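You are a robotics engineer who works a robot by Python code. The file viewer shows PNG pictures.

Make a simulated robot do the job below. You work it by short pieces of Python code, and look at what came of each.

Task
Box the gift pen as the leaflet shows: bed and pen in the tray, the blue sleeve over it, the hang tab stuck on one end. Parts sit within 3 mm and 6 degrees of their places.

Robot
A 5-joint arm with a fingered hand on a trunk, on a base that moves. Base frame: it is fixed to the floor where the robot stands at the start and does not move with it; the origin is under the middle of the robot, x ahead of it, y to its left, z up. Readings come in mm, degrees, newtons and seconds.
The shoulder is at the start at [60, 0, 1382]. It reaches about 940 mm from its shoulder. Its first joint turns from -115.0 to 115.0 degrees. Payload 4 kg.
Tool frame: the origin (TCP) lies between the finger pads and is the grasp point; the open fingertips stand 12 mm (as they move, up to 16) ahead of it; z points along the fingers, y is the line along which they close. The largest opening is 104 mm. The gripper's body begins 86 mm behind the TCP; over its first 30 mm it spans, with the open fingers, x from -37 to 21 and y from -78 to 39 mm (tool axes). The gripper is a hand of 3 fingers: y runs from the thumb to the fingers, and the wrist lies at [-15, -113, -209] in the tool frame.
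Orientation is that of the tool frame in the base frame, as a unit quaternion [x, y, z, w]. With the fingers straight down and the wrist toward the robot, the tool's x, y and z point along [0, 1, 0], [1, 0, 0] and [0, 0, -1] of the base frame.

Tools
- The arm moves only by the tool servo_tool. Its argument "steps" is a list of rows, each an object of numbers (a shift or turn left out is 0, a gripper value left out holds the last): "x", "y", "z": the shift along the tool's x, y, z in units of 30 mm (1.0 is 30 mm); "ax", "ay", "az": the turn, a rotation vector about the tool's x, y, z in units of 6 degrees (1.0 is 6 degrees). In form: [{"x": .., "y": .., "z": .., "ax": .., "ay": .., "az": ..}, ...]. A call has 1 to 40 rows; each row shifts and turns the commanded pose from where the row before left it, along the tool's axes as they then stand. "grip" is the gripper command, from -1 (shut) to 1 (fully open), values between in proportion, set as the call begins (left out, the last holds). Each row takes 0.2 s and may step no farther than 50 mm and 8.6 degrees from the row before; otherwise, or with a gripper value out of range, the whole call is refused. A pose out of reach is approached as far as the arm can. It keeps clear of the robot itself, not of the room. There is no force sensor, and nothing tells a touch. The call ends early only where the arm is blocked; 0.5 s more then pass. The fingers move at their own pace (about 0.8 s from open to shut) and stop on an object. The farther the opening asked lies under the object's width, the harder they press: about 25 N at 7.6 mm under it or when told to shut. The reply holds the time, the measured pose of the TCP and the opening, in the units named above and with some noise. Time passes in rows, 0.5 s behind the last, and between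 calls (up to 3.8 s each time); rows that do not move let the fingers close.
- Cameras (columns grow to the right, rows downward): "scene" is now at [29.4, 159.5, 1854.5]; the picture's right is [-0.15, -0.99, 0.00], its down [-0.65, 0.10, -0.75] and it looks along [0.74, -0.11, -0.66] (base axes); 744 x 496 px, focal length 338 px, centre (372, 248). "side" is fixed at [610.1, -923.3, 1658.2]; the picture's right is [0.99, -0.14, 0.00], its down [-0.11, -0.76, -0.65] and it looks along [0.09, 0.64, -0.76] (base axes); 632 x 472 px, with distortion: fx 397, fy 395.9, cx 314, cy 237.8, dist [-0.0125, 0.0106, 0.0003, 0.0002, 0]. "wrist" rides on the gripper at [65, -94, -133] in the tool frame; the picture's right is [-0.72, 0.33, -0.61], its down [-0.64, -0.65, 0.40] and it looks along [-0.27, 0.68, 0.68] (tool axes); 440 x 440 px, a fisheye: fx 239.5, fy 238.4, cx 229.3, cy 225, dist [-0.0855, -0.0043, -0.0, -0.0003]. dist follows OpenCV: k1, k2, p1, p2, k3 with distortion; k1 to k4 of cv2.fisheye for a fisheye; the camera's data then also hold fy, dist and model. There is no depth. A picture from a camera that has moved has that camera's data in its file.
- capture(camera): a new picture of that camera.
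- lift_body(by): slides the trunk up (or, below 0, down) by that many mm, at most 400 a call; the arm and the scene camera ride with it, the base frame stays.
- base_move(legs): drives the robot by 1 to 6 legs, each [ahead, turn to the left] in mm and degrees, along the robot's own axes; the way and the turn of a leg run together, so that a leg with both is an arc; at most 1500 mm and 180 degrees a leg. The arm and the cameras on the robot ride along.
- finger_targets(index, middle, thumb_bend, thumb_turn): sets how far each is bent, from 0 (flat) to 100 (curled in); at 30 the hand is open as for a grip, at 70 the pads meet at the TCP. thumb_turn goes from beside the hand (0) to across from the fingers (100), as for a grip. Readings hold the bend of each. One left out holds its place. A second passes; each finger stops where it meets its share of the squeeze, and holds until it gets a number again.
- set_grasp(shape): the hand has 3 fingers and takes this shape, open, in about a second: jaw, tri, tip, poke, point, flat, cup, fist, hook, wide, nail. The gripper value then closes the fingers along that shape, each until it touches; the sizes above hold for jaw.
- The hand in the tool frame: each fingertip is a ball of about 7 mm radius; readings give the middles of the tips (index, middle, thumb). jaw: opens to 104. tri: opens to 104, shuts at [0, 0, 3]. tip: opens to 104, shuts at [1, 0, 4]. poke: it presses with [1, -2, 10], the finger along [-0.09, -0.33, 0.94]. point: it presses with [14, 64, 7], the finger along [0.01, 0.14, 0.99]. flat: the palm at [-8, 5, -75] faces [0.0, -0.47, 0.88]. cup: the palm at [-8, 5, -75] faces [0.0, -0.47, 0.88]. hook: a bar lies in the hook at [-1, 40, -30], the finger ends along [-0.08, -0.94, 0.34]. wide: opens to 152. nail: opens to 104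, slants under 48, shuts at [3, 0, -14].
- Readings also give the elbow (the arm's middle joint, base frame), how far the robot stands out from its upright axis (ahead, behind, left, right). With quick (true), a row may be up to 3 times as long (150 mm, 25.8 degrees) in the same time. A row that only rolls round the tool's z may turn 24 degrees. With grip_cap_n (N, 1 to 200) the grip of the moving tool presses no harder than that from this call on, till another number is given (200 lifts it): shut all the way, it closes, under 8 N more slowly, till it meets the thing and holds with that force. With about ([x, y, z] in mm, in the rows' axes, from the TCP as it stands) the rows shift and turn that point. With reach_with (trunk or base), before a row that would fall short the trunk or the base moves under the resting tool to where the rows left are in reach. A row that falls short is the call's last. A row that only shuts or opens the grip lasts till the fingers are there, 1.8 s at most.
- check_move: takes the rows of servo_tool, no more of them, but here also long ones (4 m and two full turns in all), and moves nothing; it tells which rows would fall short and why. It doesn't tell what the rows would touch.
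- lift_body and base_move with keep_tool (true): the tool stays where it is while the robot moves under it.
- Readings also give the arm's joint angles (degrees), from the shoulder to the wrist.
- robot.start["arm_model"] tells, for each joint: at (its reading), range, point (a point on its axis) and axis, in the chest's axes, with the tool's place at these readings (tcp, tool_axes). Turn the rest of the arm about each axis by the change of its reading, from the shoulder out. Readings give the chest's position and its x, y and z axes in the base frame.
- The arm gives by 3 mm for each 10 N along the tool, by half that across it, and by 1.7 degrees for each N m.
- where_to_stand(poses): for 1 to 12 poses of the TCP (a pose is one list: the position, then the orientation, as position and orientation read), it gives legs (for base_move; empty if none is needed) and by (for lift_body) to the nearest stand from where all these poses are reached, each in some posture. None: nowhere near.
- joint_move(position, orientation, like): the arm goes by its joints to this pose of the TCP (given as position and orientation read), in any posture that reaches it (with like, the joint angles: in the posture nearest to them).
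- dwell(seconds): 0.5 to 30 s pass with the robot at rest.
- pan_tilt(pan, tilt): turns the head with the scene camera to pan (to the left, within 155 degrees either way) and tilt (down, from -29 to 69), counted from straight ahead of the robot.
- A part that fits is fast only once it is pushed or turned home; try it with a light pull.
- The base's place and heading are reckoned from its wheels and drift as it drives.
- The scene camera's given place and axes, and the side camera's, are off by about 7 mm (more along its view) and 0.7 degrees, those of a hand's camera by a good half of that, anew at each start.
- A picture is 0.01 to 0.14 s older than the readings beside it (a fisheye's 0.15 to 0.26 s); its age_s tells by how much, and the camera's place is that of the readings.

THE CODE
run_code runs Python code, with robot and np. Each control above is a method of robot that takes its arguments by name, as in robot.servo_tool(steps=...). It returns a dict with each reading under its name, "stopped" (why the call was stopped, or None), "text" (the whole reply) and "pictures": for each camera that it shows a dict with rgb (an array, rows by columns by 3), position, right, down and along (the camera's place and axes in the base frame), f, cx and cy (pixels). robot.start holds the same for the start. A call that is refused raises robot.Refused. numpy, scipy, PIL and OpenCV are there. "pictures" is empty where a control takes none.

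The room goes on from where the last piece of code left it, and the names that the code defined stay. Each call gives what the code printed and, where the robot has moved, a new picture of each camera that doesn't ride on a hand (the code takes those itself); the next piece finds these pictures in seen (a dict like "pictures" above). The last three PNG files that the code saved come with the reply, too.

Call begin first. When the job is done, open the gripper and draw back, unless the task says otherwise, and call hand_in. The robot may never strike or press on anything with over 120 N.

Request:
begin()

```text
The code runs in /workdir/runs/start0.
t: 0.0
position: [334.9, 17.0, 953.9]
orientation: [0.707, 0.708, 0.001, -0.001]
finger_gap: 103.7
shape: jaw
bend: [30.0, 30.0, 30.0, 97.0]
fingertips: [[5.5, 58.4, 2.5], [-12.0, 59.0, 3.6], [0.2, -58.9, 1.6]]
joint angles: [-0.4, 67.3, 0.0, 146.5, 0.0, -70.8, 0.4]
elbow: [387.2, 1.8, 1477.9]
trunk travel left (down, up): [-895.0, 95.0]
robot x, y, heading: [0.2, 2.9, -0.0]
stands out: [457.0, 286.0, 326.0, 326.0]
chest position: [0.9, 0.1, 1382.2]
chest axes: [[1.0, 0.0, 0.0], [0.0, 1.0, -0.0001], [0.0, 0.0001, 1.0]]
head pan, tilt: [-8.6, 41.2]
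at 0 s; pictures: scene, side
```

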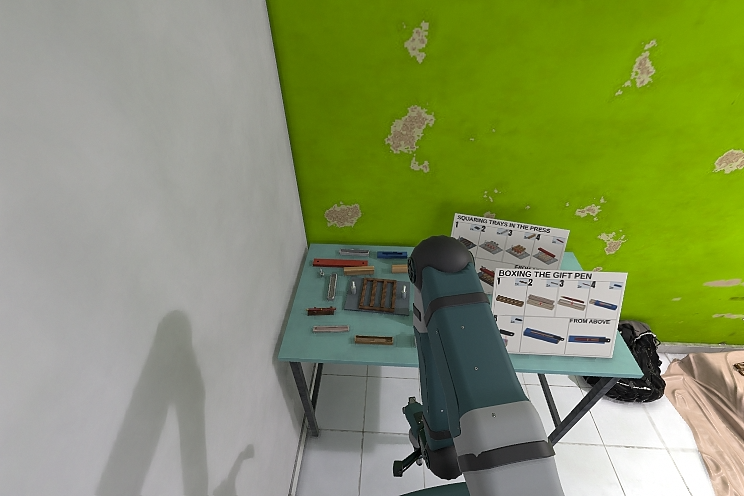

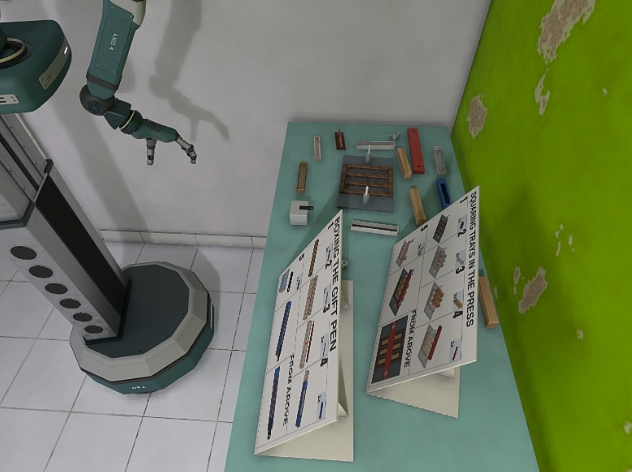

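```python
import json, os
from PIL import Image
for k,v in robot.start.items():
    if k not in('pictures','text'): print(k, v)
for c,p in robot.start['pictures'].items():
    print(c,{k:v for k,v in p.items() if k!='rgb'})
def crop(img,box,s,name):
    im=Image.fromarray(img).crop(box); im=im.resize((im.width*s,im.height*s),Image.LANCZOS); im.save(name)
crop(robot.start['pictures']['scene']['rgb'],(270,200,650,390),4,'a.png')
crop(robot.start['pictures']['side']['rgb'],(240,110,510,330),5,'b.png')
```

```text
stopped None
t 0.0
position [334.9, 17.0, 953.9]
orientation [0.707, 0.708, 0.001, -0.001]
finger_gap 103.7
shape jaw
bend [30.0, 30.0, 30.0, 97.0]
fingertips [[5.5, 58.4, 2.5], [-12.0, 59.0, 3.6], [0.2, -58.9, 1.6]]
joint angles [-0.4, 67.3, 0.0, 146.5, 0.0, -70.8, 0.4]
elbow [387.2, 1.8, 1477.9]
trunk travel left (down, up) [-895.0, 95.0]
robot x, y, heading [0.2, 2.9, -0.0]
stands out [457.0, 286.0, 326.0, 326.0]
chest position [0.9, 0.1, 1382.2]
chest axes [[1.0, 0.0, 0.0], [0.0, 1.0, -0.0001], [0.0, 0.0001, 1.0]]
head pan, tilt [-8.6, 41.2]
arm_model {'at': [-0.42, 67.35, 0.0, 146.5, 0.0, -70.85, 0.35], 'range': [[-112.0, 112.0], [-18.0, 155.0], [0.0, 0.0], [2.0, 147.0], [0.0, 0.0], [-115.0, 115.0], [-172.0, 172.0]], 'point': [[60.0, -0.1, -99.9], [60.0, -0.1, 0.1], [153.9, 0.6, 39.3], [387.5, 2.3, 96.3], [355.4, 2.1, -18.8], [221.1, 1.1, -219.0], [263.2, 1.4, -274.9]], 'axis': [[0.0, 0.0001, -1.0], [-0.0074, 1.0, 0.0001], [0.0, 0.0, 0.0], [-0.0074, 1.0, 0.0001], [0.0, 0.0, 0.0], [-0.0074, 1.0, 0.0001], [0.6019, 0.0045, -0.7986]], 'slides': [False, False, False, False, False, False, False], 'tcp': [334.5, 17.3, -428.2], 'tool_axes': [[-0.0025, 1.0, 0.0038], [1.0, 0.0025, 0.0001], [0.0001, 0.0038, -1.0]]}
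scene {'position': array([  29.4,  159.5, 1854.5]), 'right': array([-1.495e-01, -9.888e-01,  1.000e-04]), 'down': array([-0.6511,  0.0984, -0.7526]), 'along': array([ 0.7441, -0.1126, -0.6585]), 'f': 337.5, 'cx': 372.0, 'cy': 248.0, 'age_s': 0.049}
wrist {'position': array([ 239.8,   80.3, 1086.8]), 'right': array([ 0.3284, -0.7197,  0.6116]), 'down': array([-0.6519, -0.6413, -0.4045]), 'along': array([ 0.6835, -0.2658, -0.6799]), 'f': 239.5, 'cx': 229.3, 'cy': 225.0, 'fy': 238.4, 'dist': array([-0.0855, -0.0043, -0.    , -0.0003]), 'model': 'fisheye', 'age_s': 0.186}
side {'position': array([ 610.1, -923.3, 1658.2]), 'right': array([ 0.9895, -0.1445,  0.    ]), 'down': array([-0.1103, -0.7556, -0.6457]), 'along': array([ 0.0933,  0.6389, -0.7636]), 'f': 397.0, 'cx': 314.0, 'cy': 237.8, 'fy': 395.9, 'dist': array([-0.0125,  0.0106,  0.0003,  0.0002,  0.    ]), 'model': 'radial', 'age_s': 0.049}
at 0 s; pictures: a.png, b.png
```

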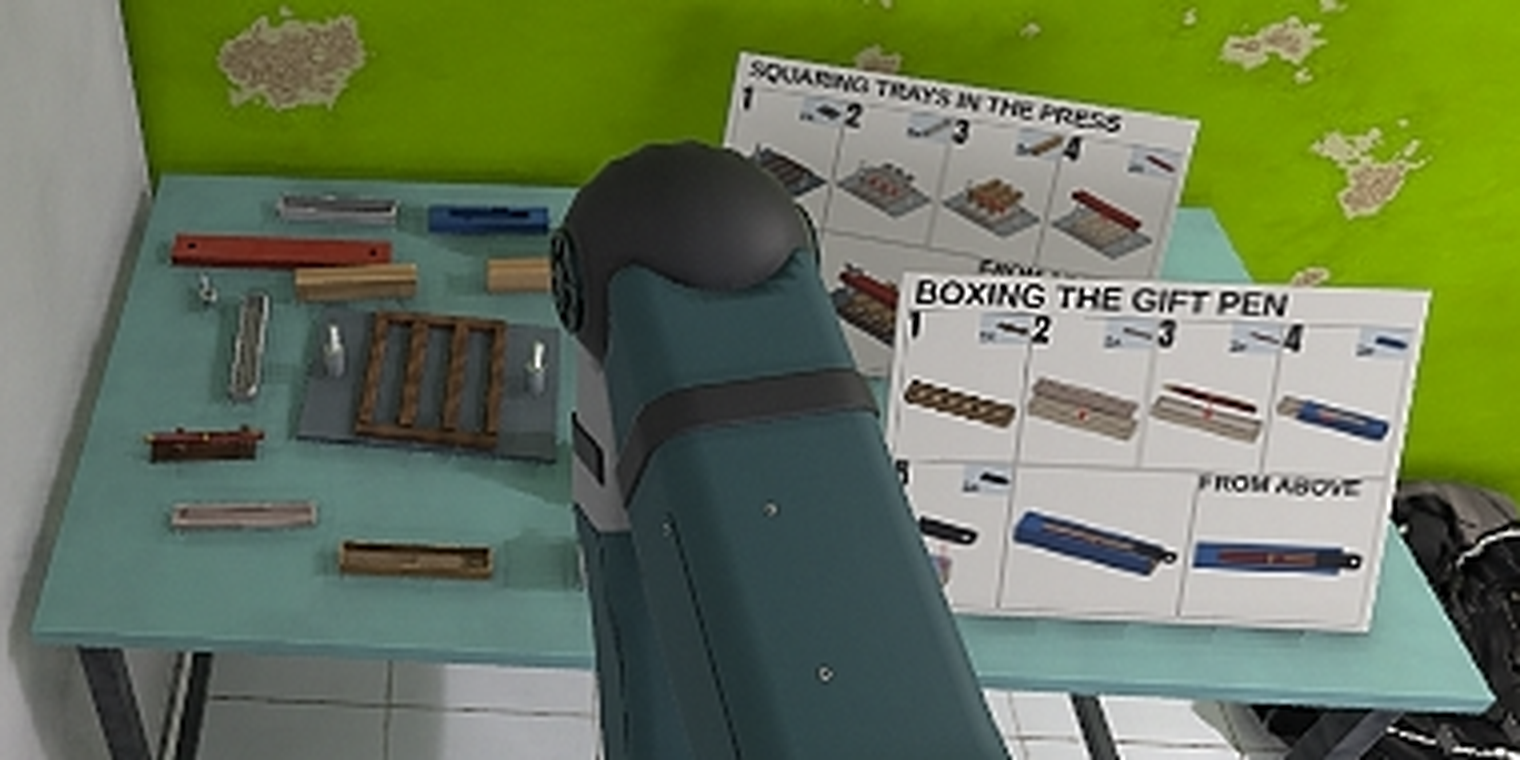

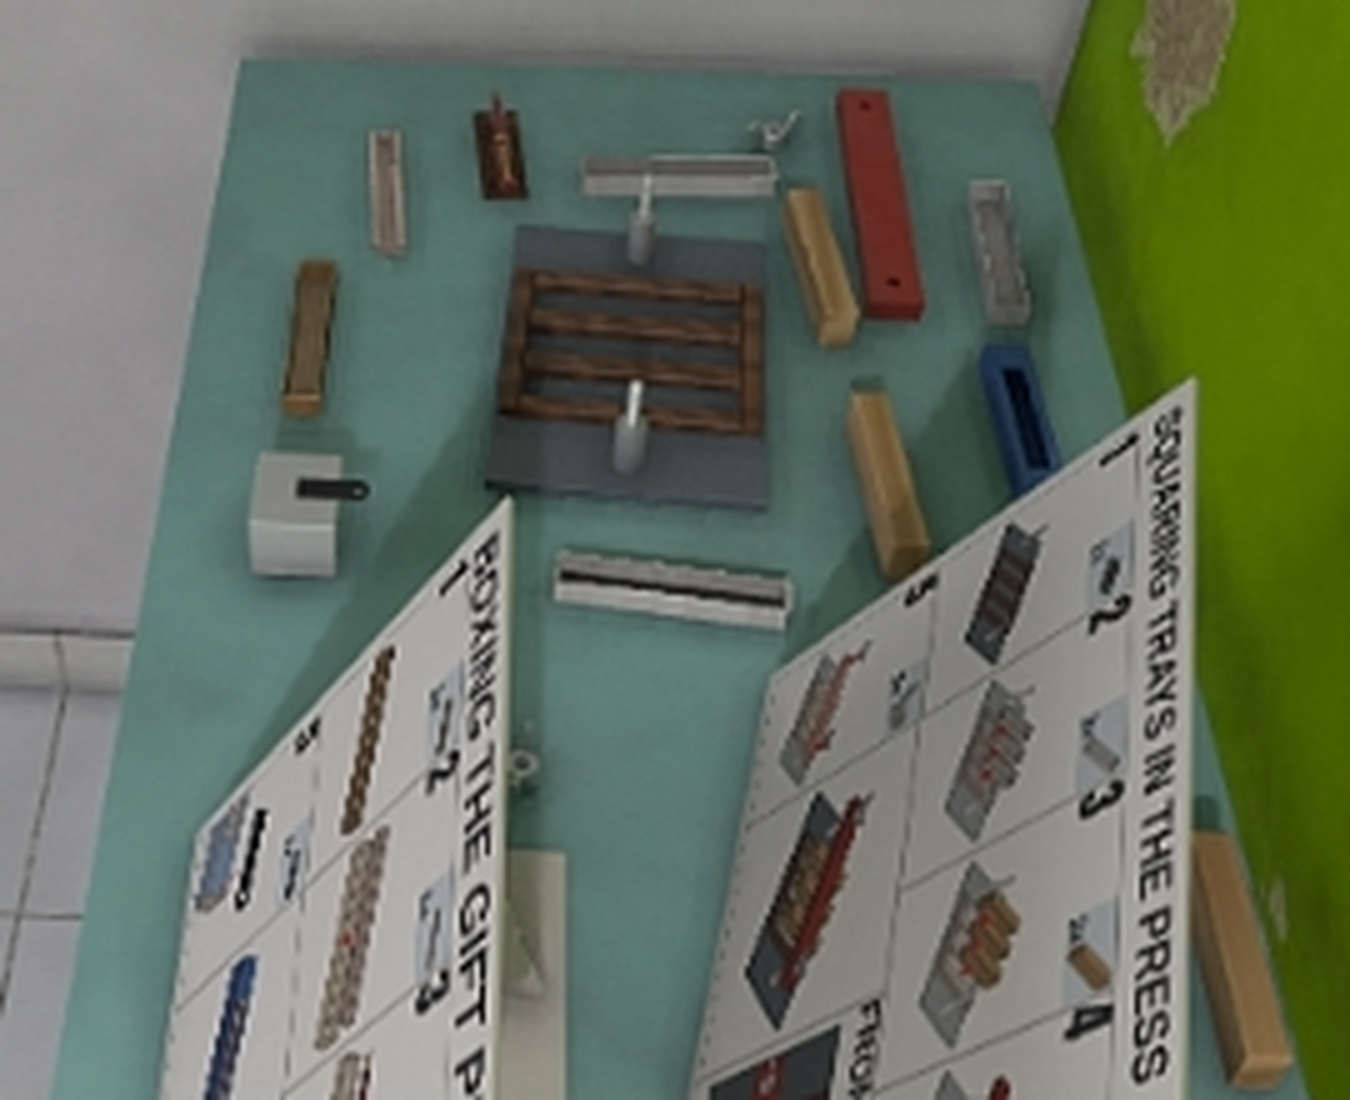

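```python
import cv2, time
from scipy.spatial.transform import Rotation as Rot
np.set_printoptions(precision=2,suppress=True,linewidth=150)
def camR(p):
    R=np.array([p['right'],p['down'],p['along']],float).T
    U,_,Vt=np.linalg.svd(R); return U@Vt
def Kmat(p): return np.array([[p['f'],0,p['cx']],[0,p.get('fy',p['f']),p['cy']],[0,0,1.]])
def ray(p,uv):
    uv=np.array(uv,float).reshape(-1,1,2); K=Kmat(p); m=p.get('model')
    if m=='fisheye': n=cv2.fisheye.undistortPoints(uv,K,np.array(p['dist'],float)).reshape(-1,2)
    elif m=='radial': n=cv2.undistortPoints(uv,K,np.array(p['dist'],float)).reshape(-1,2)
    else: n=(uv.reshape(-1,2)-[p['cx'],p['cy']])/p['f']
    d=np.c_[n,np.ones(len(n))]@camR(p).T
    return d/np.linalg.norm(d,axis=1,keepdims=True)
def proj(p,X):
    X=np.array(X,float).reshape(-1,3); c=(X-np.array(p['position']))@camR(p); m=p.get('model')
    if m=='fisheye':
        r=np.hypot(c[:,0],c[:,1]); th=np.arctan2(r,c[:,2]); k=p['dist']
        td=th*(1+k[0]*th**2+k[1]*th**4+k[2]*th**6+k[3]*th**8); s=td/np.maximum(r,1e-9)
        n=c[:,:2]*s[:,None]
    elif m=='radial':
        return cv2.projectPoints(c,np.zeros(3),np.zeros(3),Kmat(p),np.array(p['dist'],float))[0].reshape(-1,2)
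    else: n=c[:,:2]/c[:,2:]
    return n*[p['f'],p.get('fy',p['f'])]+[p['cx'],p['cy']]
def onz(p,uv,z):
    d=ray(p,uv); o=np.array(p['position']); t=(z-o[2])/d[:,2]; return o+d*t[:,None]
def tri(obs):
    A=np.zeros((3,3));b=np.zeros(3);L=[]
    for p,uv in obs:
        d=ray(p,uv)[0];o=np.array(p['position']);M=np.eye(3)-np.outer(d,d);A+=M;b+=M@o;L.append((M,o))
    X=np.linalg.solve(A,b); return X,np.array([np.linalg.norm(M@(X-o)) for M,o in L])
S0=robot.start['pictures']['scene'];D0=robot.start['pictures']['side']
sa=lambda x,y:(270+x/4-0.5,200+y/4-0.5); sb=lambda x,y:(240+x/5-0.5,110+y/5-0.5)
for n,a,b in [('table near left',(35,633),(243,60)),('table far left',(162,176),(1037,85)),('red hole1',(192,245),(866,104)),('red hole2',(372,252),(893,283)),('press corner',(297,436),(518,227)),('tray',(415,553),(310,330)),('bed',(243,513),(387,190)),('pen',(205,437),(503,150)),('sleeve',(490,213),(1025,410)),('leaflet TL',(903,273),(510,497))]:
    print(n,tri([(S0,sa(*a)),(D0,sb(*b))]))
print(onz(D0,[sb(333,488),sb(255,455),sb(340,455)],800))
w=robot.capture(camera='wrist'); print(w.keys()); print(w['text'])
Image.fromarray(w['pictures']['wrist']['rgb']).resize((880,880),Image.LANCZOS).save('a.png')
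```

```text
table near left (array([702.27, 387.  , 795.02]), array([0.28, 0.28]))
table far left (array([1289.46,  268.1 ,  800.43]), array([5.36, 5.36]))
red hole1 (array([1142.18,  234.64,  820.28]), array([4.76, 4.76]))
red hole2 (array([1099.17,   38.07,  821.09]), array([5.58, 5.58]))
press corner (array([868.3 , 142.54, 809.56]), array([3.16, 3.16]))
tray (array([714.48,  49.48, 816.7 ]), array([3.88, 3.88]))
bed (array([787.01, 199.5 , 807.47]), array([3.83, 3.83]))
pen (array([876.06, 230.28, 811.39]), array([5.5, 5.5]))
sleeve (array([1134.89, -100.83,  830.05]), array([4.39, 4.39]))
leaflet TL (array([ 751.49, -361.58, 1072.17]), array([2.65, 2.65]))
[[708.92 -80.9  800.  ]
 [665.19 -45.66 800.  ]
 [716.94 -53.23 800.  ]]
dict_keys(['stopped', 'text', 'taken', 'pictures'])
taken
at 0 s; pictures: a.png
```

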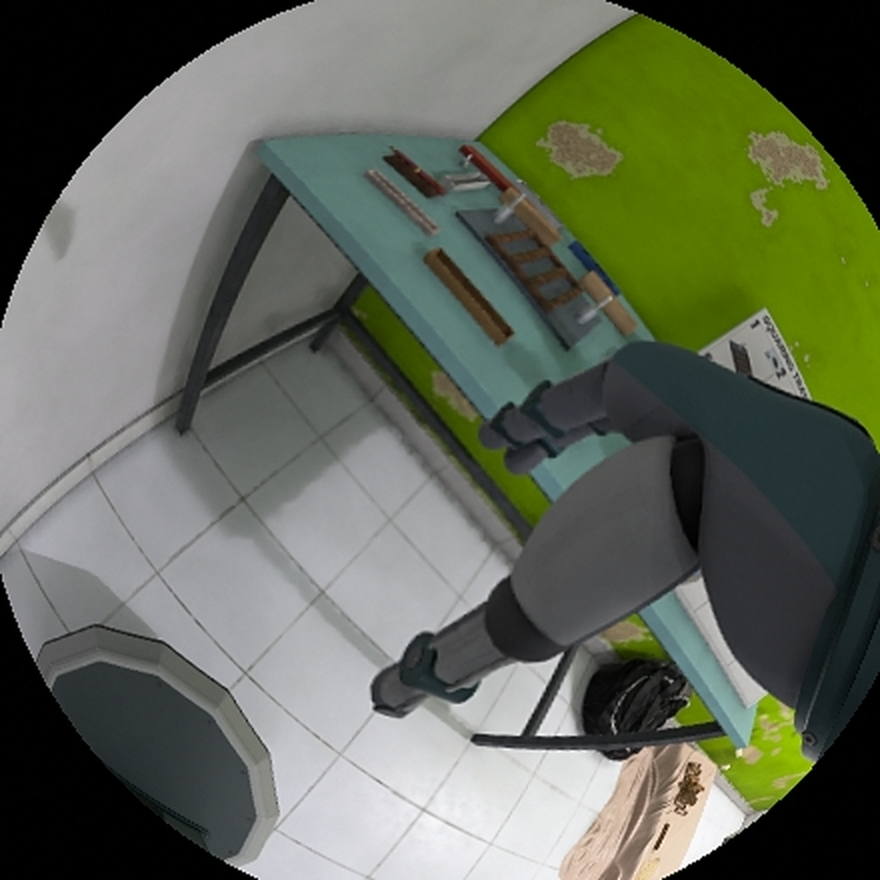

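```python
from scipy.optimize import least_squares
AM=robot.start['arm_model']; JI=[0,1,3,5,6]
q_at=np.array(AM['at'])[JI]; JP=np.array(AM['point'])[JI]; JA=np.array(AM['axis'])[JI]; JA=JA/np.linalg.norm(JA,axis=1,keepdims=True)
JR=np.array(AM['range'])[JI]
T0=np.eye(4); T0[:3,:3]=Rot.from_matrix(np.array(AM['tool_axes']).T).as_matrix(); T0[:3,3]=AM['tcp']
ST=dict(robot.start)
def upd(r):
    for k,v in r.items():
        if k not in ('pictures','text'): ST[k]=v
    return r
def chestT(st=None):
    st=st or ST
    T=np.eye(4); T[:3,:3]=Rot.from_matrix(np.array(st['chest axes']).T).as_matrix(); T[:3,3]=st['chest position']; return T
def fk(q,C=None,pts=False):
    T=np.eye(4);P=[]
    for i in range(5):
        P.append((T@np.r_[JP[i],1]))
        R=Rot.from_rotvec(JA[i]*np.radians(q[i]-q_at[i])).as_matrix(); M=np.eye(4);M[:3,:3]=R;M[:3,3]=JP[i]-R@JP[i]; T=T@M
    C=chestT() if C is None else C
    if pts: return C@T@T0,(C@np.array(P).T).T[:,:3]
    return C@T@T0
def curq(): return np.array(ST['joint angles'])[JI]
def curT():
    T=np.eye(4);T[:3,:3]=Rot.from_quat(ST['orientation']).as_matrix();T[:3,3]=ST['position'];return T
def mkT(p,R):
    T=np.eye(4);T[:3,:3]=R;T[:3,3]=p;return T
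def ik(T,q0=None,C=None,w=3.):
    q0=curq() if q0 is None else np.array(q0,float)
    def f(q):
        F=fk(q,C); return np.r_[F[:3,3]-T[:3,3],w*np.degrees(Rot.from_matrix(F[:3,:3]@T[:3,:3].T).as_rotvec())]
    s=least_squares(f,np.clip(q0,JR[:,0]+.01,JR[:,1]-.01),bounds=(JR[:,0],JR[:,1])); e=f(s.x)
    return s.x,np.linalg.norm(e[:3]),np.linalg.norm(e[3:])/w
def rows_between(Ts):
    rows=[]
    for A,B in zip(Ts[:-1],Ts[1:]):
        d=A[:3,:3].T@(B[:3,3]-A[:3,3])/30; r=np.degrees(Rot.from_matrix(A[:3,:3].T@B[:3,:3]).as_rotvec())/6
        rows.append(dict(x=float(d[0]),y=float(d[1]),z=float(d[2]),ax=float(r[0]),ay=float(r[1]),az=float(r[2])))
    return rows
print(fk(curq()),curT())
WC=robot.start['pictures']['wrist']
Tc=mkT(WC['position'],camR(WC)); TCAM=np.linalg.inv(curT())@Tc; print(TCAM)
print(robot.check_move(steps=[dict(z=-5)])['text'])
print(robot.check_move(steps=[dict(az=3)])['text'])
print(robot.check_move(steps=[dict(az=0.3)])['text'])
print([m for m in dir(robot) if not m.startswith('_')])
# leaflet corners
for n,a,b in [('TL',(903/4+270,273/4+200),(342,209)),('TR',(627,273),(338,419)),('BR',(612,357),(255,454))]:
    print(n,tri([(S0,a),(D0,b)]))
print(onz(D0,[(279,276),(353,461),(353,280)],800))
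print(onz(S0,[(278,358),(643,374),(310,244),(573,252)],800))
```

```text
[[ -0.     1.     0.   335.61]
 [  1.     0.     0.    17.29]
 [  0.     0.    -1.   954.15]
 [  0.     0.     0.     1.  ]] [[ -0.    1.   -0.  334.9]
 [  1.    0.    0.   17. ]
 [  0.    0.   -1.  953.9]
 [  0.    0.    0.    1. ]]
[[  -0.72   -0.64   -0.27   63.81]
 [   0.33   -0.65    0.68  -95.01]
 [  -0.61    0.4     0.68 -132.72]
 [   0.      0.      0.      1.  ]]
would fall short: row 1 (row 1: joint 3 at its end (1 is at the shoulder); short by 149.0 mm and 0.0 degrees; the last pose is in reach with the trunk moved by -700.0 mm; with reach_with the robot looks for a place from which the rows are in reach)
fingertips at the last pose, as now bent (base frame): [[393.0, 23.0, 1101.0], [394.0, 6.0, 1100.0], [276.0, 17.0, 1102.0]]
would fall short: row 1 (row 1: joint 3 at its end (1 is at the shoulder); short by 1.0 mm and 17.0 degrees; no clear posture reaches the last pose from here; it does with the tool turned by [14.0, -27.0, 0.0] degrees about the base axes; with reach_with the robot looks for a place from which the rows are in reach)
fingertips at the last pose, as now bent (base frame): [[392.0, 5.0, 951.0], [387.0, -11.0, 950.0], [278.0, 35.0, 952.0]]
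every row is in reach
fingertips at the last pose, as now bent (base frame): [[393.0, 22.0, 951.0], [393.0, 5.0, 950.0], [276.0, 19.0, 952.0]]
['Refused', 'start']
TL (array([ 751.33, -362.61, 1071.58]), array([1.25, 1.25]))
TR (array([ 665.3 , -768.26, 1076.97]), array([1.21, 1.21]))
BR (array([ 522.08, -739.16,  819.88]), array([2.28, 2.28]))
[[ 605.32 -321.94  800.  ]
 [ 707.71 -772.97  800.  ]
 [ 794.39 -362.29  800.  ]]
[[ 698.57  386.86  800.  ]
 [ 457.07 -816.88  800.  ]
 [1294.45  269.7   800.  ]
 [1052.29 -947.02  800.  ]]
at 0 s; pictures: scene, side
```

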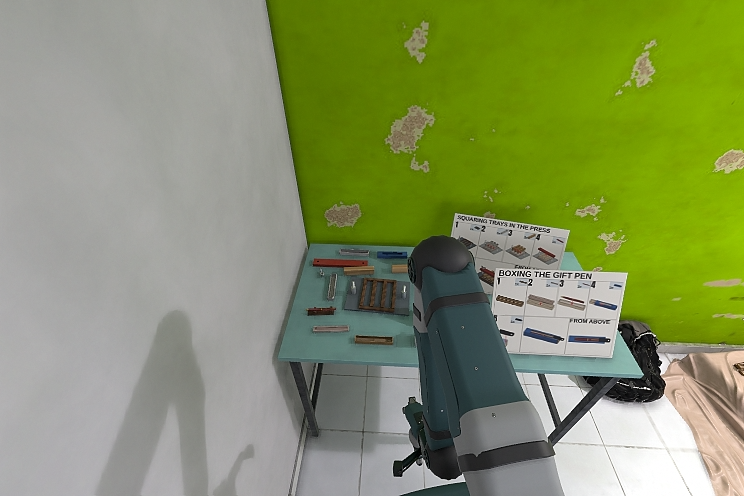

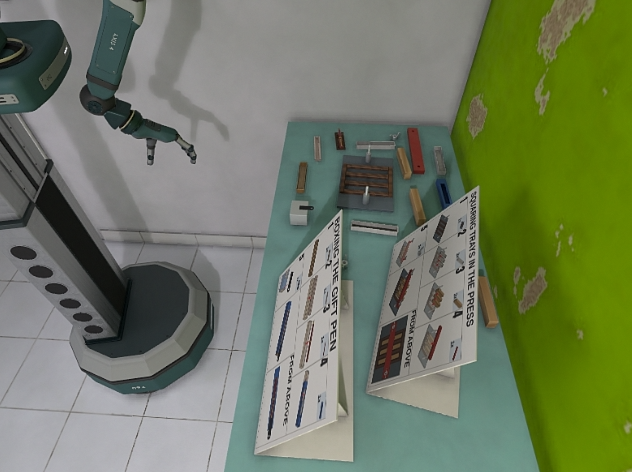

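```python
def camfromT(T):
    M=T@TCAM; p=dict(WC); p.pop('rgb',None); p.update(position=M[:3,3],right=M[:3,0],down=M[:3,1],along=M[:3,2]); return p
def path_q(q0,q1,mm=30,deg=6):
    n=1
    while True:
        Ts=[fk(q0+(q1-q0)*i/n) for i in range(n+1)]
        R=rows_between(Ts)
        if max(np.hypot(np.hypot(r['x'],r['y']),r['z']) for r in R)*30<=mm and max(np.hypot(np.hypot(r['ax'],r['ay']),r['az']) for r in R)*6<=deg: return Ts
        n+=1
def status():
    print('t',ST['t'],'pos',ST['position'],'q',curq(),'gap',ST['finger_gap'],'base',ST['robot x, y, heading'],'chest z',ST['chest position'][2])
def runrows(rows,**kw):
    r=None
    for i in range(0,len(rows),40):
        r=upd(robot.servo_tool(steps=rows[i:i+40],**kw))
        if r['stopped']: print('STOPPED',r['stopped']); print(r['text']); break
    return r
def goq(q,mm=30,deg=6,**kw):
    Ts=path_q(curq(),np.array(q,float),mm,deg); r=runrows(rows_between(Ts),**kw); status(); return r
PICS={}
def snap(name,cam='wrist',s=2,save=True):
    p=robot.capture(camera=cam)['pictures'][cam]; p=dict(p); p['T']=curT(); p['st']=dict(ST); PICS[name]=p
    if save:
        im=Image.fromarray(p['rgb']); im.resize((im.width*s,im.height*s),Image.LANCZOS).save(name+'.png')
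    return p
LC=np.array([636,-551,946.]); LN=np.array([-0.85,0.17,0.5]);LN/=np.linalg.norm(LN)
best=[]
rng=np.random.default_rng(0)
for k in range(30):
    def f(q):
        T,P=fk(q,pts=True); c=camfromT(T); uv=proj(c,LC)[0]
        tips=(T@np.array([[0,60,10,1],[0,-60,10,1],[0,0,-100,1]]).T).T[:,:3]
        d=(tips-LC)@LN
        return np.r_[(c['position']-(LC+270*LN))*0.5,(uv-[165,185]),np.minimum(d-100,0)*3]
    q0=np.array([rng.uniform(20,70),rng.uniform(20,100),rng.uniform(60,140),rng.uniform(-100,60),rng.uniform(-150,150)])
    s=least_squares(f,q0,bounds=(JR[:,0]+3,JR[:,1]-3)); best.append((s.cost,s.x))
best.sort(key=lambda a:a[0]); last=None
for c,q in best:
    if last is None or abs(c-last)>1:
        T,P=fk(q,pts=True); print(round(c),q,T[:3,3],camfromT(T)['position'],P[2],P[3]); last=c
```

```text
205 [ 60.05  85.79  48.73 112.    63.65] [ 295.59 -330.38 1056.21] [ 403.49 -468.04 1067.18] [ 231.24 -295.56 1369.97] [ 370.59 -537.31 1148.06]
373 [  62.03  118.88    5.   -112.    -16.69] [ 383.72 -598.64 1241.64] [ 429.62 -552.3  1078.98] [ 191.78 -246.48 1185.73] [ 339.63 -524.87 1019.16]
1551 [ 46.68  62.91  88.03 -31.4  -80.83] [ 530.4  -545.12 1077.93] [ 422.16 -409.79 1104.09] [ 279.84 -232.12 1503.58] [ 420.47 -381.21 1211.86]
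2453 [ 40.29  68.02 100.03 -46.68 169.  ] [ 558.45 -432.41 1045.04] [ 414.47 -393.46 1137.04] [ 311.58 -212.49 1474.65] [ 395.5  -283.61 1135.52]
at 0 s; pictures: none, as the robot has not moved
```

```python
TH=np.radians(-11.35); U=np.array([np.cos(TH),np.sin(TH),0]); V=np.array([-np.sin(TH),np.cos(TH),0]); O=np.array([699,387,800.])
def tab(X): X=np.array(X,float)-O; return np.stack([X@U,X@V,X[...,2]],-1)
def untab(u,v,z=0): return O+u*U+v*V+[0,0,z]
qL=np.array([60.05,85.79,48.73,108,63.65])
Ts=path_q(curq(),qL)
print(np.array([tab(T[:3,3]) for T in Ts[::4]]))
print(robot.check_move(steps=rows_between(Ts)[:40])['text'],len(Ts))
```

```text
[[-283.53 -433.99  154.15]
 [-258.3  -469.87   90.3 ]
 [-237.36 -512.67   54.48]
 [-222.15 -562.18   46.98]
 [-214.56 -617.78   66.79]
 [-216.75 -678.1   111.77]
 [-230.71 -740.95  178.84]]
every row is in reach
fingertips at the last pose, as now bent (base frame): [[255.0, -336.0, 1001.0], [245.0, -333.0, 1014.0], [346.0, -332.0, 1076.0]] 28
at 0 s; pictures: scene, side
```

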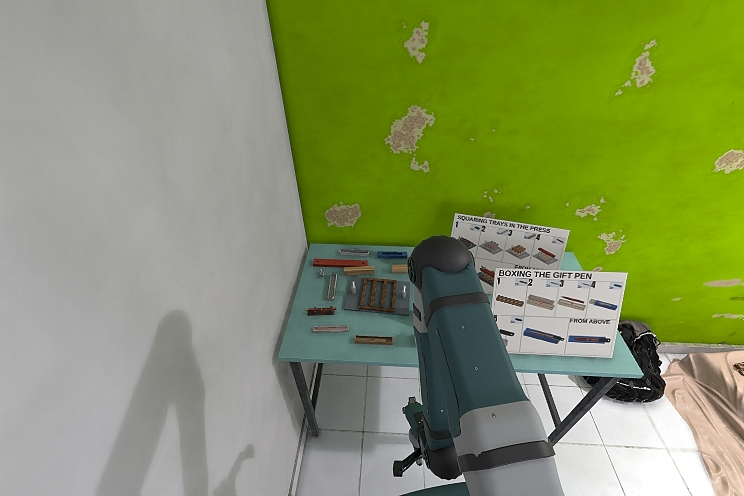

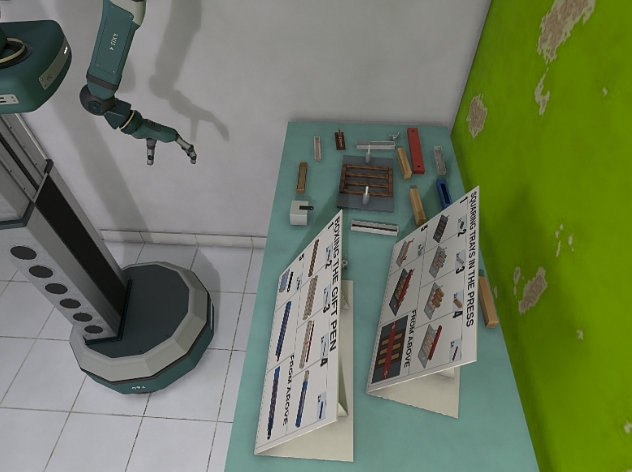

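```python
goq(qL)
upd(robot.dwell(seconds=0.5))
p=snap('leaf1')
def rectify(p,o,ex,ey,w,h,res,name=None):
    xs=np.arange(int(w*res))/res; ys=np.arange(int(h*res))/res
    X=np.array(o)+xs[None,:,None]*np.array(ex)+ys[:,None,None]*np.array(ey)
    uv=proj(p,X.reshape(-1,3)).reshape(len(ys),len(xs),2).astype(np.float32)
    im=cv2.remap(p['rgb'],uv[...,0],uv[...,1],cv2.INTER_CUBIC)
    if name: Image.fromarray(im).save(name)
    return im
TL=np.array([751,-363,1072.]); ey=np.array([-145,29,-257.]); ey/=np.linalg.norm(ey)
rectify(p,TL+20*V-20*ey,-V,ey,460,340,3,'b.png');
```

```text
t 6.0 pos [299.8, -336.6, 1039.7] q [ 59.9  85.6  49.1 107.7  63.7] gap 103.5 base [0.2, 2.9, -0.0] chest z 1382.2
at 7 s; pictures: scene, side, leaf1.png, b.png
```

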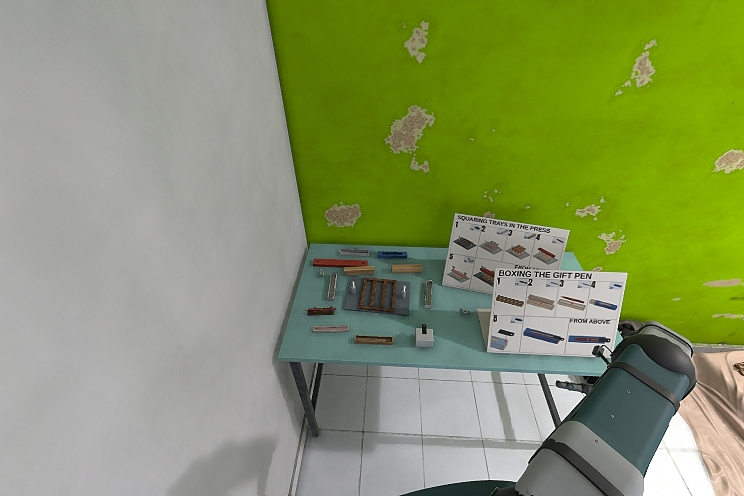

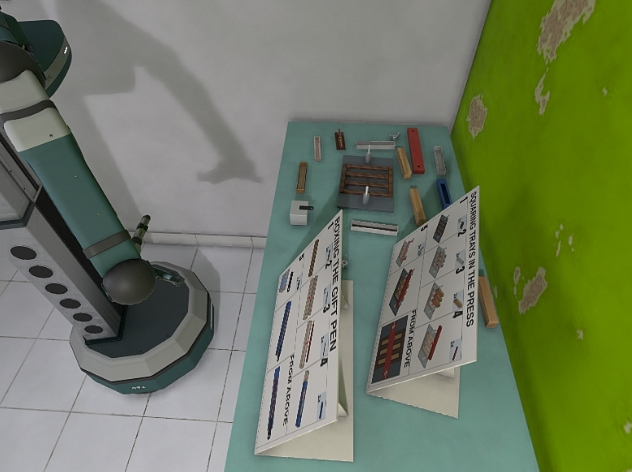

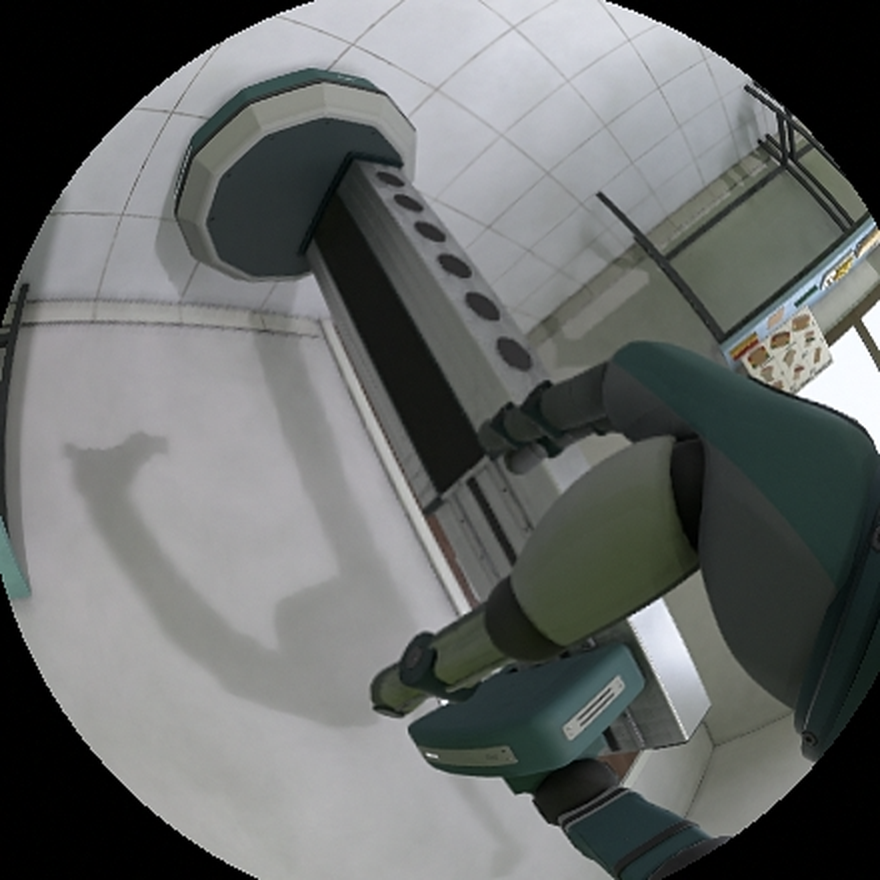

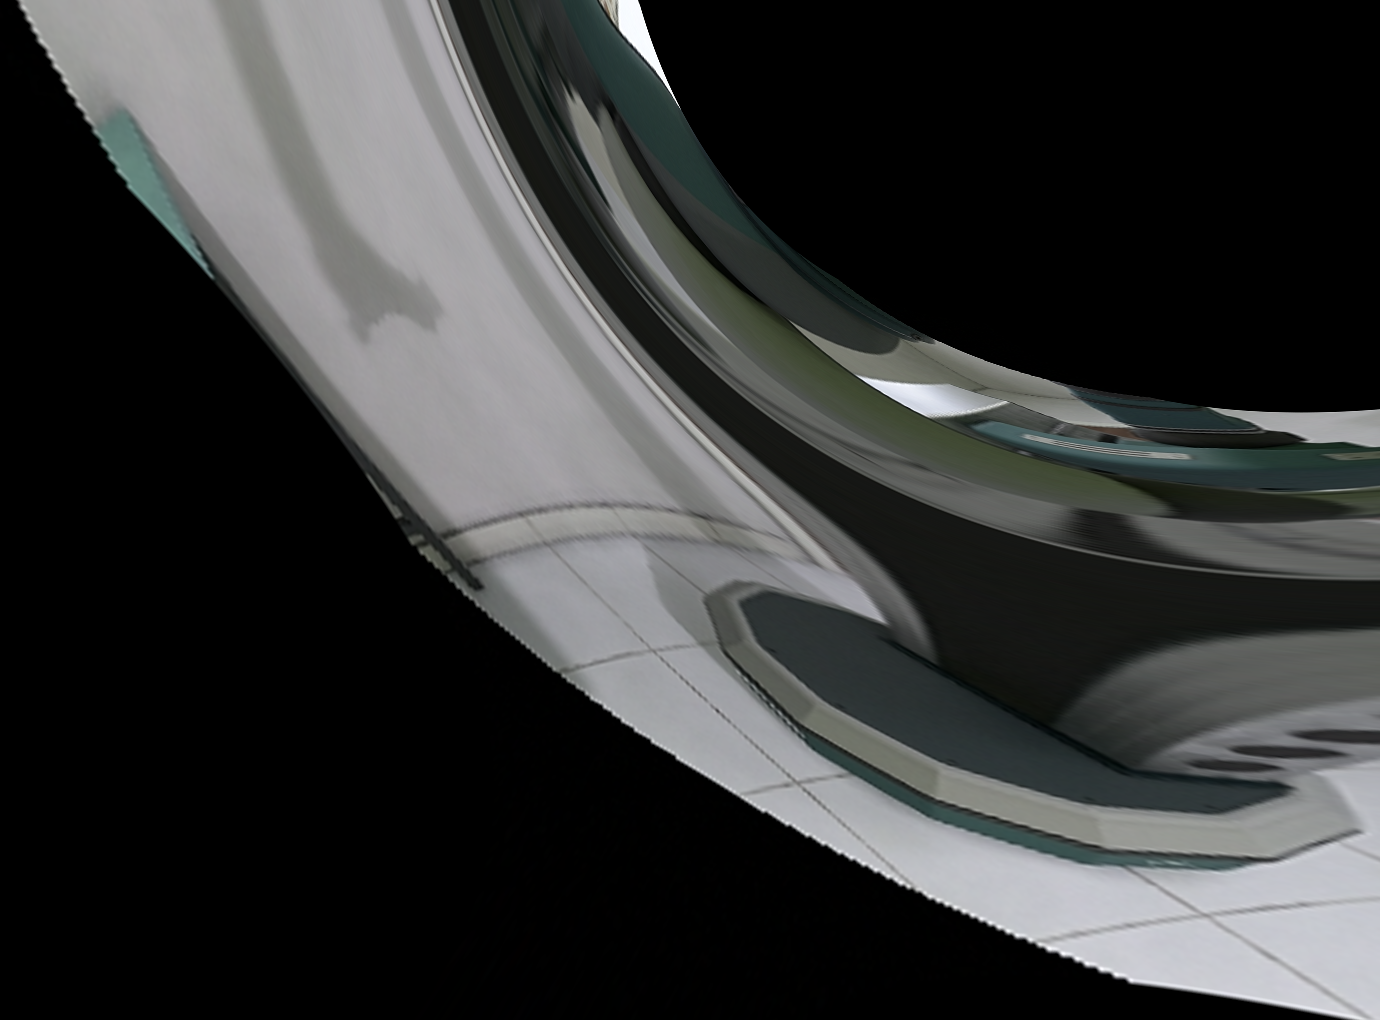

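```python
def dir_cam(uv): 
    return camR(WC).T@ray(WC,uv)[0]
HANDPTS=np.array([[0,66,10,1],[0,-66,10,1],[24,74,-30,1],[-28,74,-30,1],[-37,-78,-100,1],[21,39,-100,1],[75,-100,-133,1],[-15,-113,-209,1]],float)
def lookq(target,campos,uv=(165,185),clear=None,n=25,wpos=0.5,q0s=None):
    dc=dir_cam(uv); out=[]
    def f(q):
        T=fk(q); M=T@TCAM; d=target-M[:3,3]; d=d/np.linalg.norm(d)
        e=[(M[:3,3]-campos)*wpos,(M[:3,:3]@dc-d)*240]
        if clear: e.append(np.minimum(clear((T@HANDPTS.T).T[:,:3]),0)*3)
        return np.concatenate(e)
    for k in range(n if q0s is None else len(q0s)):
        q0=np.array([rng.uniform(-30,70),rng.uniform(20,100),rng.uniform(60,140),rng.uniform(-100,60),rng.uniform(-150,150)]) if q0s is None else np.clip(q0s[k],JR[:,0]+3.1,JR[:,1]-3.1)
        s=least_squares(f,q0,bounds=(JR[:,0]+3,JR[:,1]-3)); out.append((s.cost,s.x))
    out.sort(key=lambda a:a[0]); res=[]
    for c,q in out:
        if not any(np.abs(q-r[1]).max()<3 for r in res): res.append((c,q))
    return res
res=lookq(LC,LC+260*LN,clear=lambda P:(P-LC)@LN-70)
for c,q in res:
    T,P=fk(q,pts=True); print(round(c),q,T[:3,3],camfromT(T)['position'],P[2],P[3],proj(camfromT(T),LC))
```

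```text
1279 [ 45.27  66.07  83.42 -30.3  -88.46] [ 553.55 -547.02 1070.35] [ 435.49 -419.75 1094.37] [ 289.93 -231.31 1485.73] [ 439.28 -382.05 1199.24] [[176.39 166.76]]
2012 [ 39.79  71.66  93.71 -44.03 169.  ] [ 578.46 -441.63 1029.57] [ 434.09 -403.92 1121.49] [ 317.54 -213.82 1453.55] [ 414.16 -294.24 1119.93] [[178.59 207.89]]
at 7 s; pictures: none, as the robot has not moved
```

```python
qL=res[0][1]
qm=np.array([52,60,105,10,-10.])
for a,b in [(curq(),qm),(qm,qL)]:
    Ts=path_q(a,b)
    print(np.array([(((T@HANDPTS.T).T[:,:3]-LC)@LN).min() for T in Ts[::2]]), np.array([(T@HANDPTS.T)[2].min() for T in Ts[::2]]))
goq(qm); goq(qL); upd(robot.dwell(seconds=0.5))
p=snap('leaf1')
rectify(p,TL+20*V-20*ey,-V,ey,460,340,3,'b.png');
```

```text
[254.45 251.57 253.43 259.73 270.   254.87 240.92 231.09 225.47 224.09] [981.74 955.89 935.35 920.26 908.46 897.51 891.72 891.14 895.74 905.45]
[224.09 199.42 176.92 156.41 137.75 117.88 100.37  85.58  73.66] [ 905.45  910.86  919.52  931.33  946.2   964.02  984.71 1008.14 1031.4 ]
t 10.6 pos [327.8, -329.6, 949.5] q [ 52.1  60.  104.8  10.1 -10. ] gap 103.5 base [0.2, 2.9, -0.0] chest z 1382.2
t 14.4 pos [552.2, -549.5, 1070.7] q [ 45.3  66.   83.3 -30.  -88.7] gap 103.5 base [0.2, 2.9, -0.0] chest z 1382.2
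at 15 s; pictures: scene, side, leaf1.png, b.png
```

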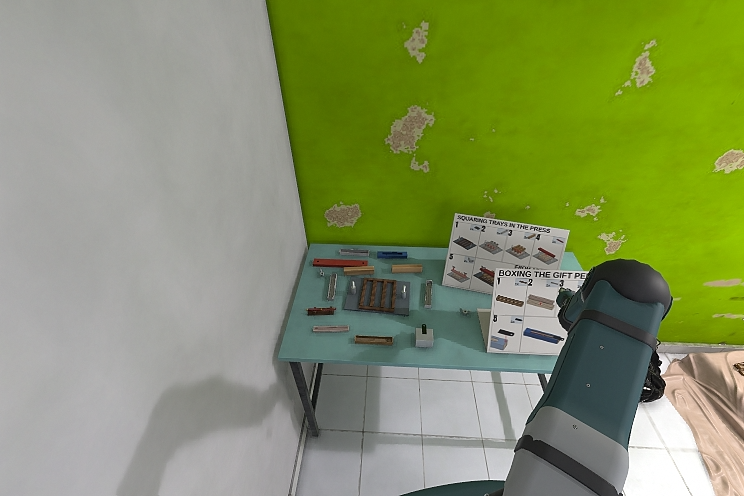

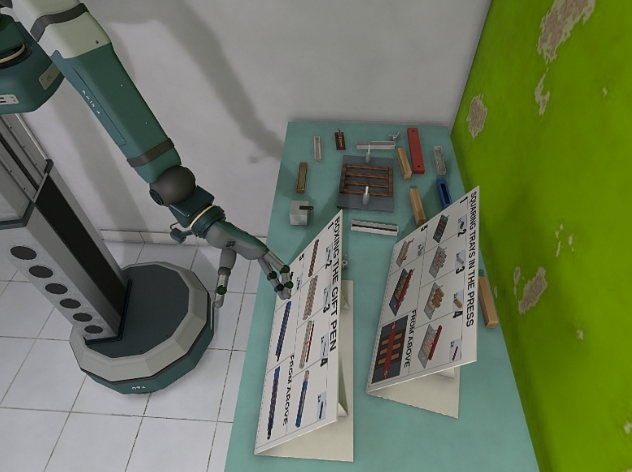

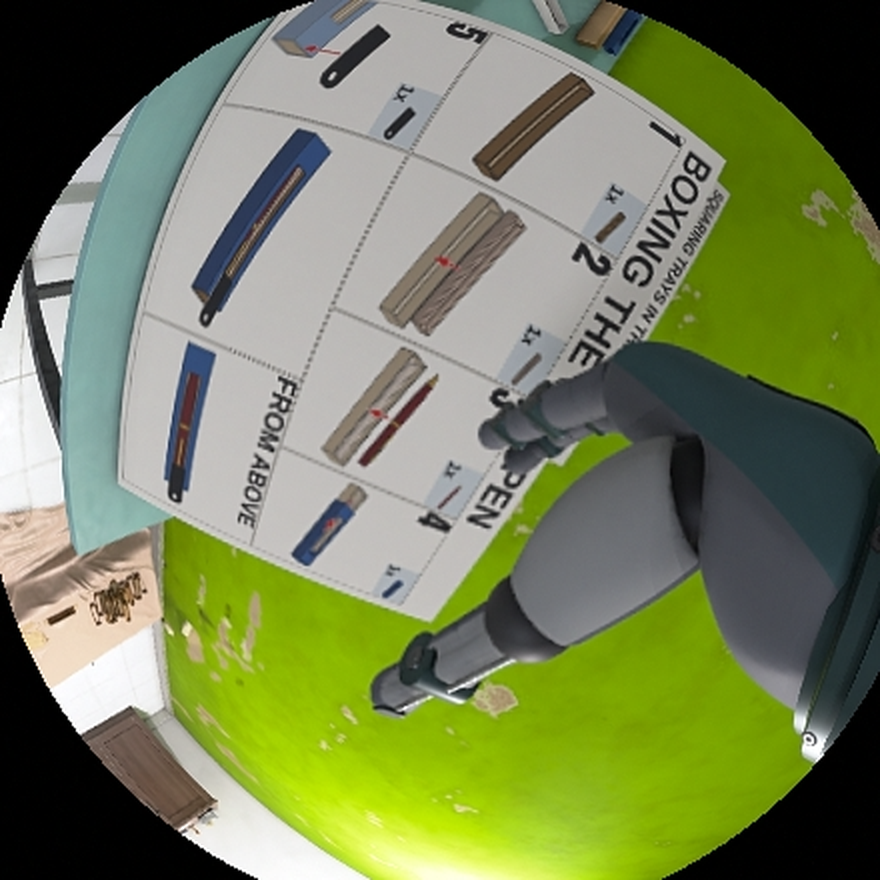

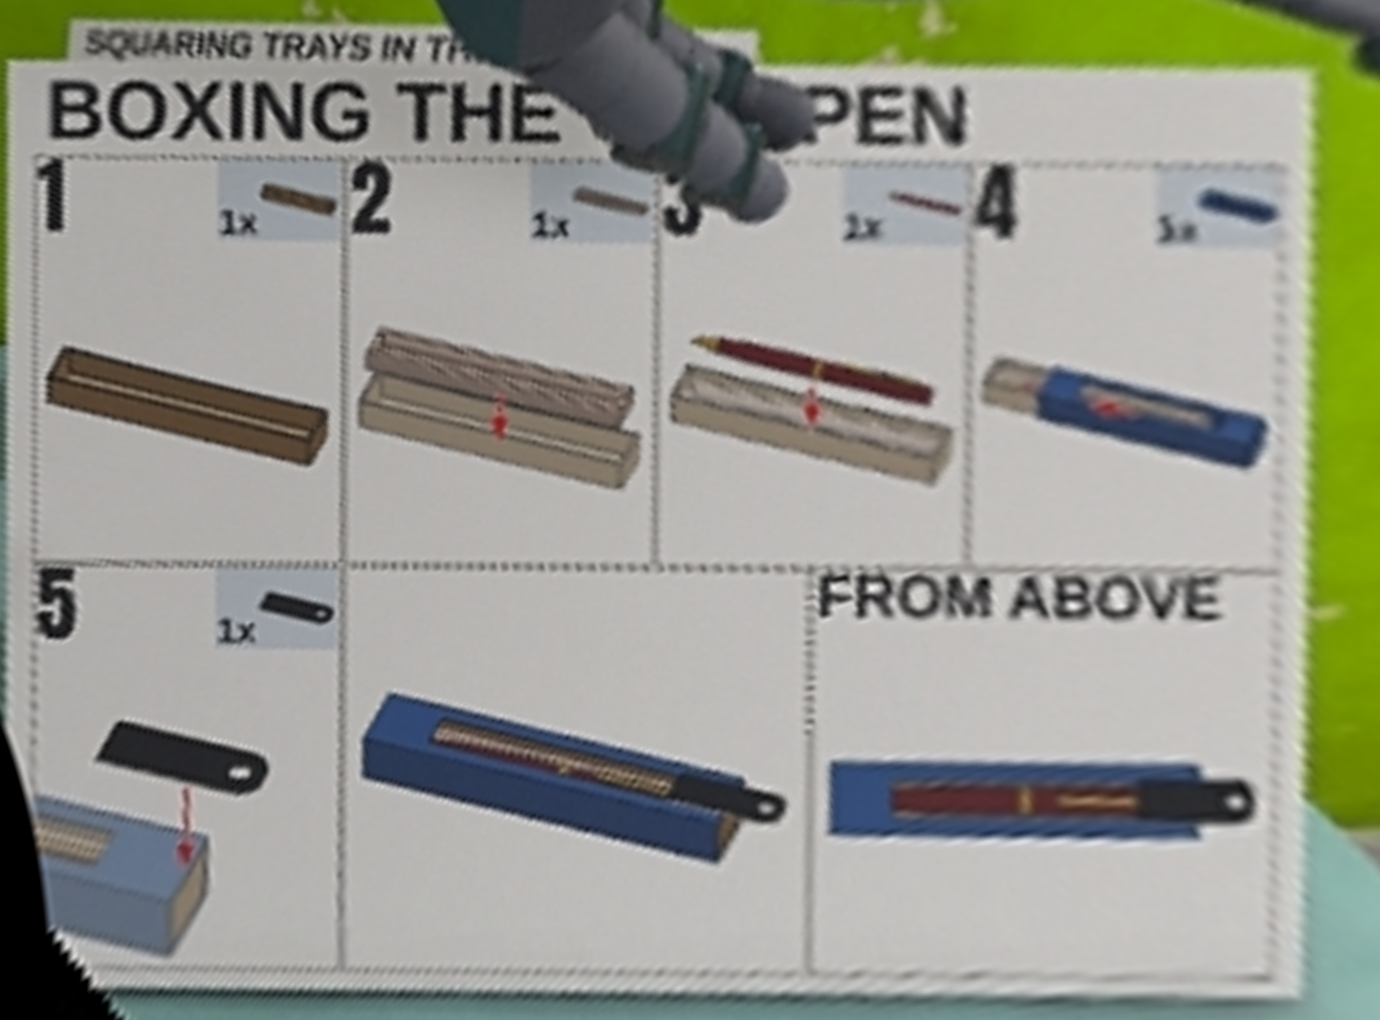

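```python
def leafclear(P):
    return np.minimum((P-LC)@LN-45,P[:,2]-860)
tg=TL-300*V+245*ey
res=lookq(tg,tg+170*LN,uv=(130,200),clear=leafclear,q0s=[curq()])
for c,q in res:
    T,P=fk(q,pts=True); print(round(c),q,T[:3,3],camfromT(T)['position'],np.linalg.norm(camfromT(T)['position']-tg),P[2],P[3],proj(camfromT(T),tg))
    Ts=path_q(curq(),q); print(np.array([leafclear((T@HANDPTS.T).T[:,:3]).min() for T in Ts]))
```

```text
1300 [ 58.25 112.92  12.31  -6.29 -11.67] [ 486.94 -673.77  894.88] [ 463.32 -515.33  965.97] 192.44482525301063 [ 217.81 -253.55 1215.73] [ 381.6  -518.15 1041.75] [[120.33 190.99]]
[ 24.11  13.94   4.95  -2.86  -9.45 -14.8  -18.92 -21.78 -23.39 -23.74 -22.84 -20.71 -17.34 -12.77  -7.    -0.1 ]
at 15 s; pictures: none, as the robot has not moved
```

```python
qL2=res[0][1]
qm=(curq()+qL2)/2+np.array([9,0,3,5,0])
for a,b in [(curq(),qm),(qm,qL2)]:
    print(np.array([leafclear((T@HANDPTS.T).T[:,:3]).min() for T in path_q(a,b)]))
ok=min(min(leafclear((T@HANDPTS.T).T[:,:3]).min() for T in path_q(a,b)) for a,b in [(curq(),qm),(qm,qL2)])>-8
if ok:
    goq(qm); goq(qL2,mm=20); upd(robot.dwell(seconds=0.5))
    p=snap('leaf2')
    rectify(p,TL-90*V+150*ey,-V,ey,340,170,4,'b.png')
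    rectify(p,TL-245*V+200*ey,-V,ey,170,90,8,'c.png')
```

```text
[24.11 22.61 22.33 23.28 25.44 28.16 31.41 35.91 41.67 48.66]
[48.66 37.47 27.9  20.01 13.82  8.12  3.27 -0.1 ]
t 17.2 pos [418.2, -672.8, 928.2] q [ 60.7  89.6  50.6 -13.3 -49.7] gap 103.5 base [0.2, 2.9, -0.0] chest z 1382.2
t 18.9 pos [484.9, -673.7, 893.2] q [ 58.3 110.5  16.9  -8.1 -11.9] gap 103.5 base [0.2, 2.9, -0.0] chest z 1382.2
at 19 s; pictures: scene, side, leaf2.png, b.png, c.png
```

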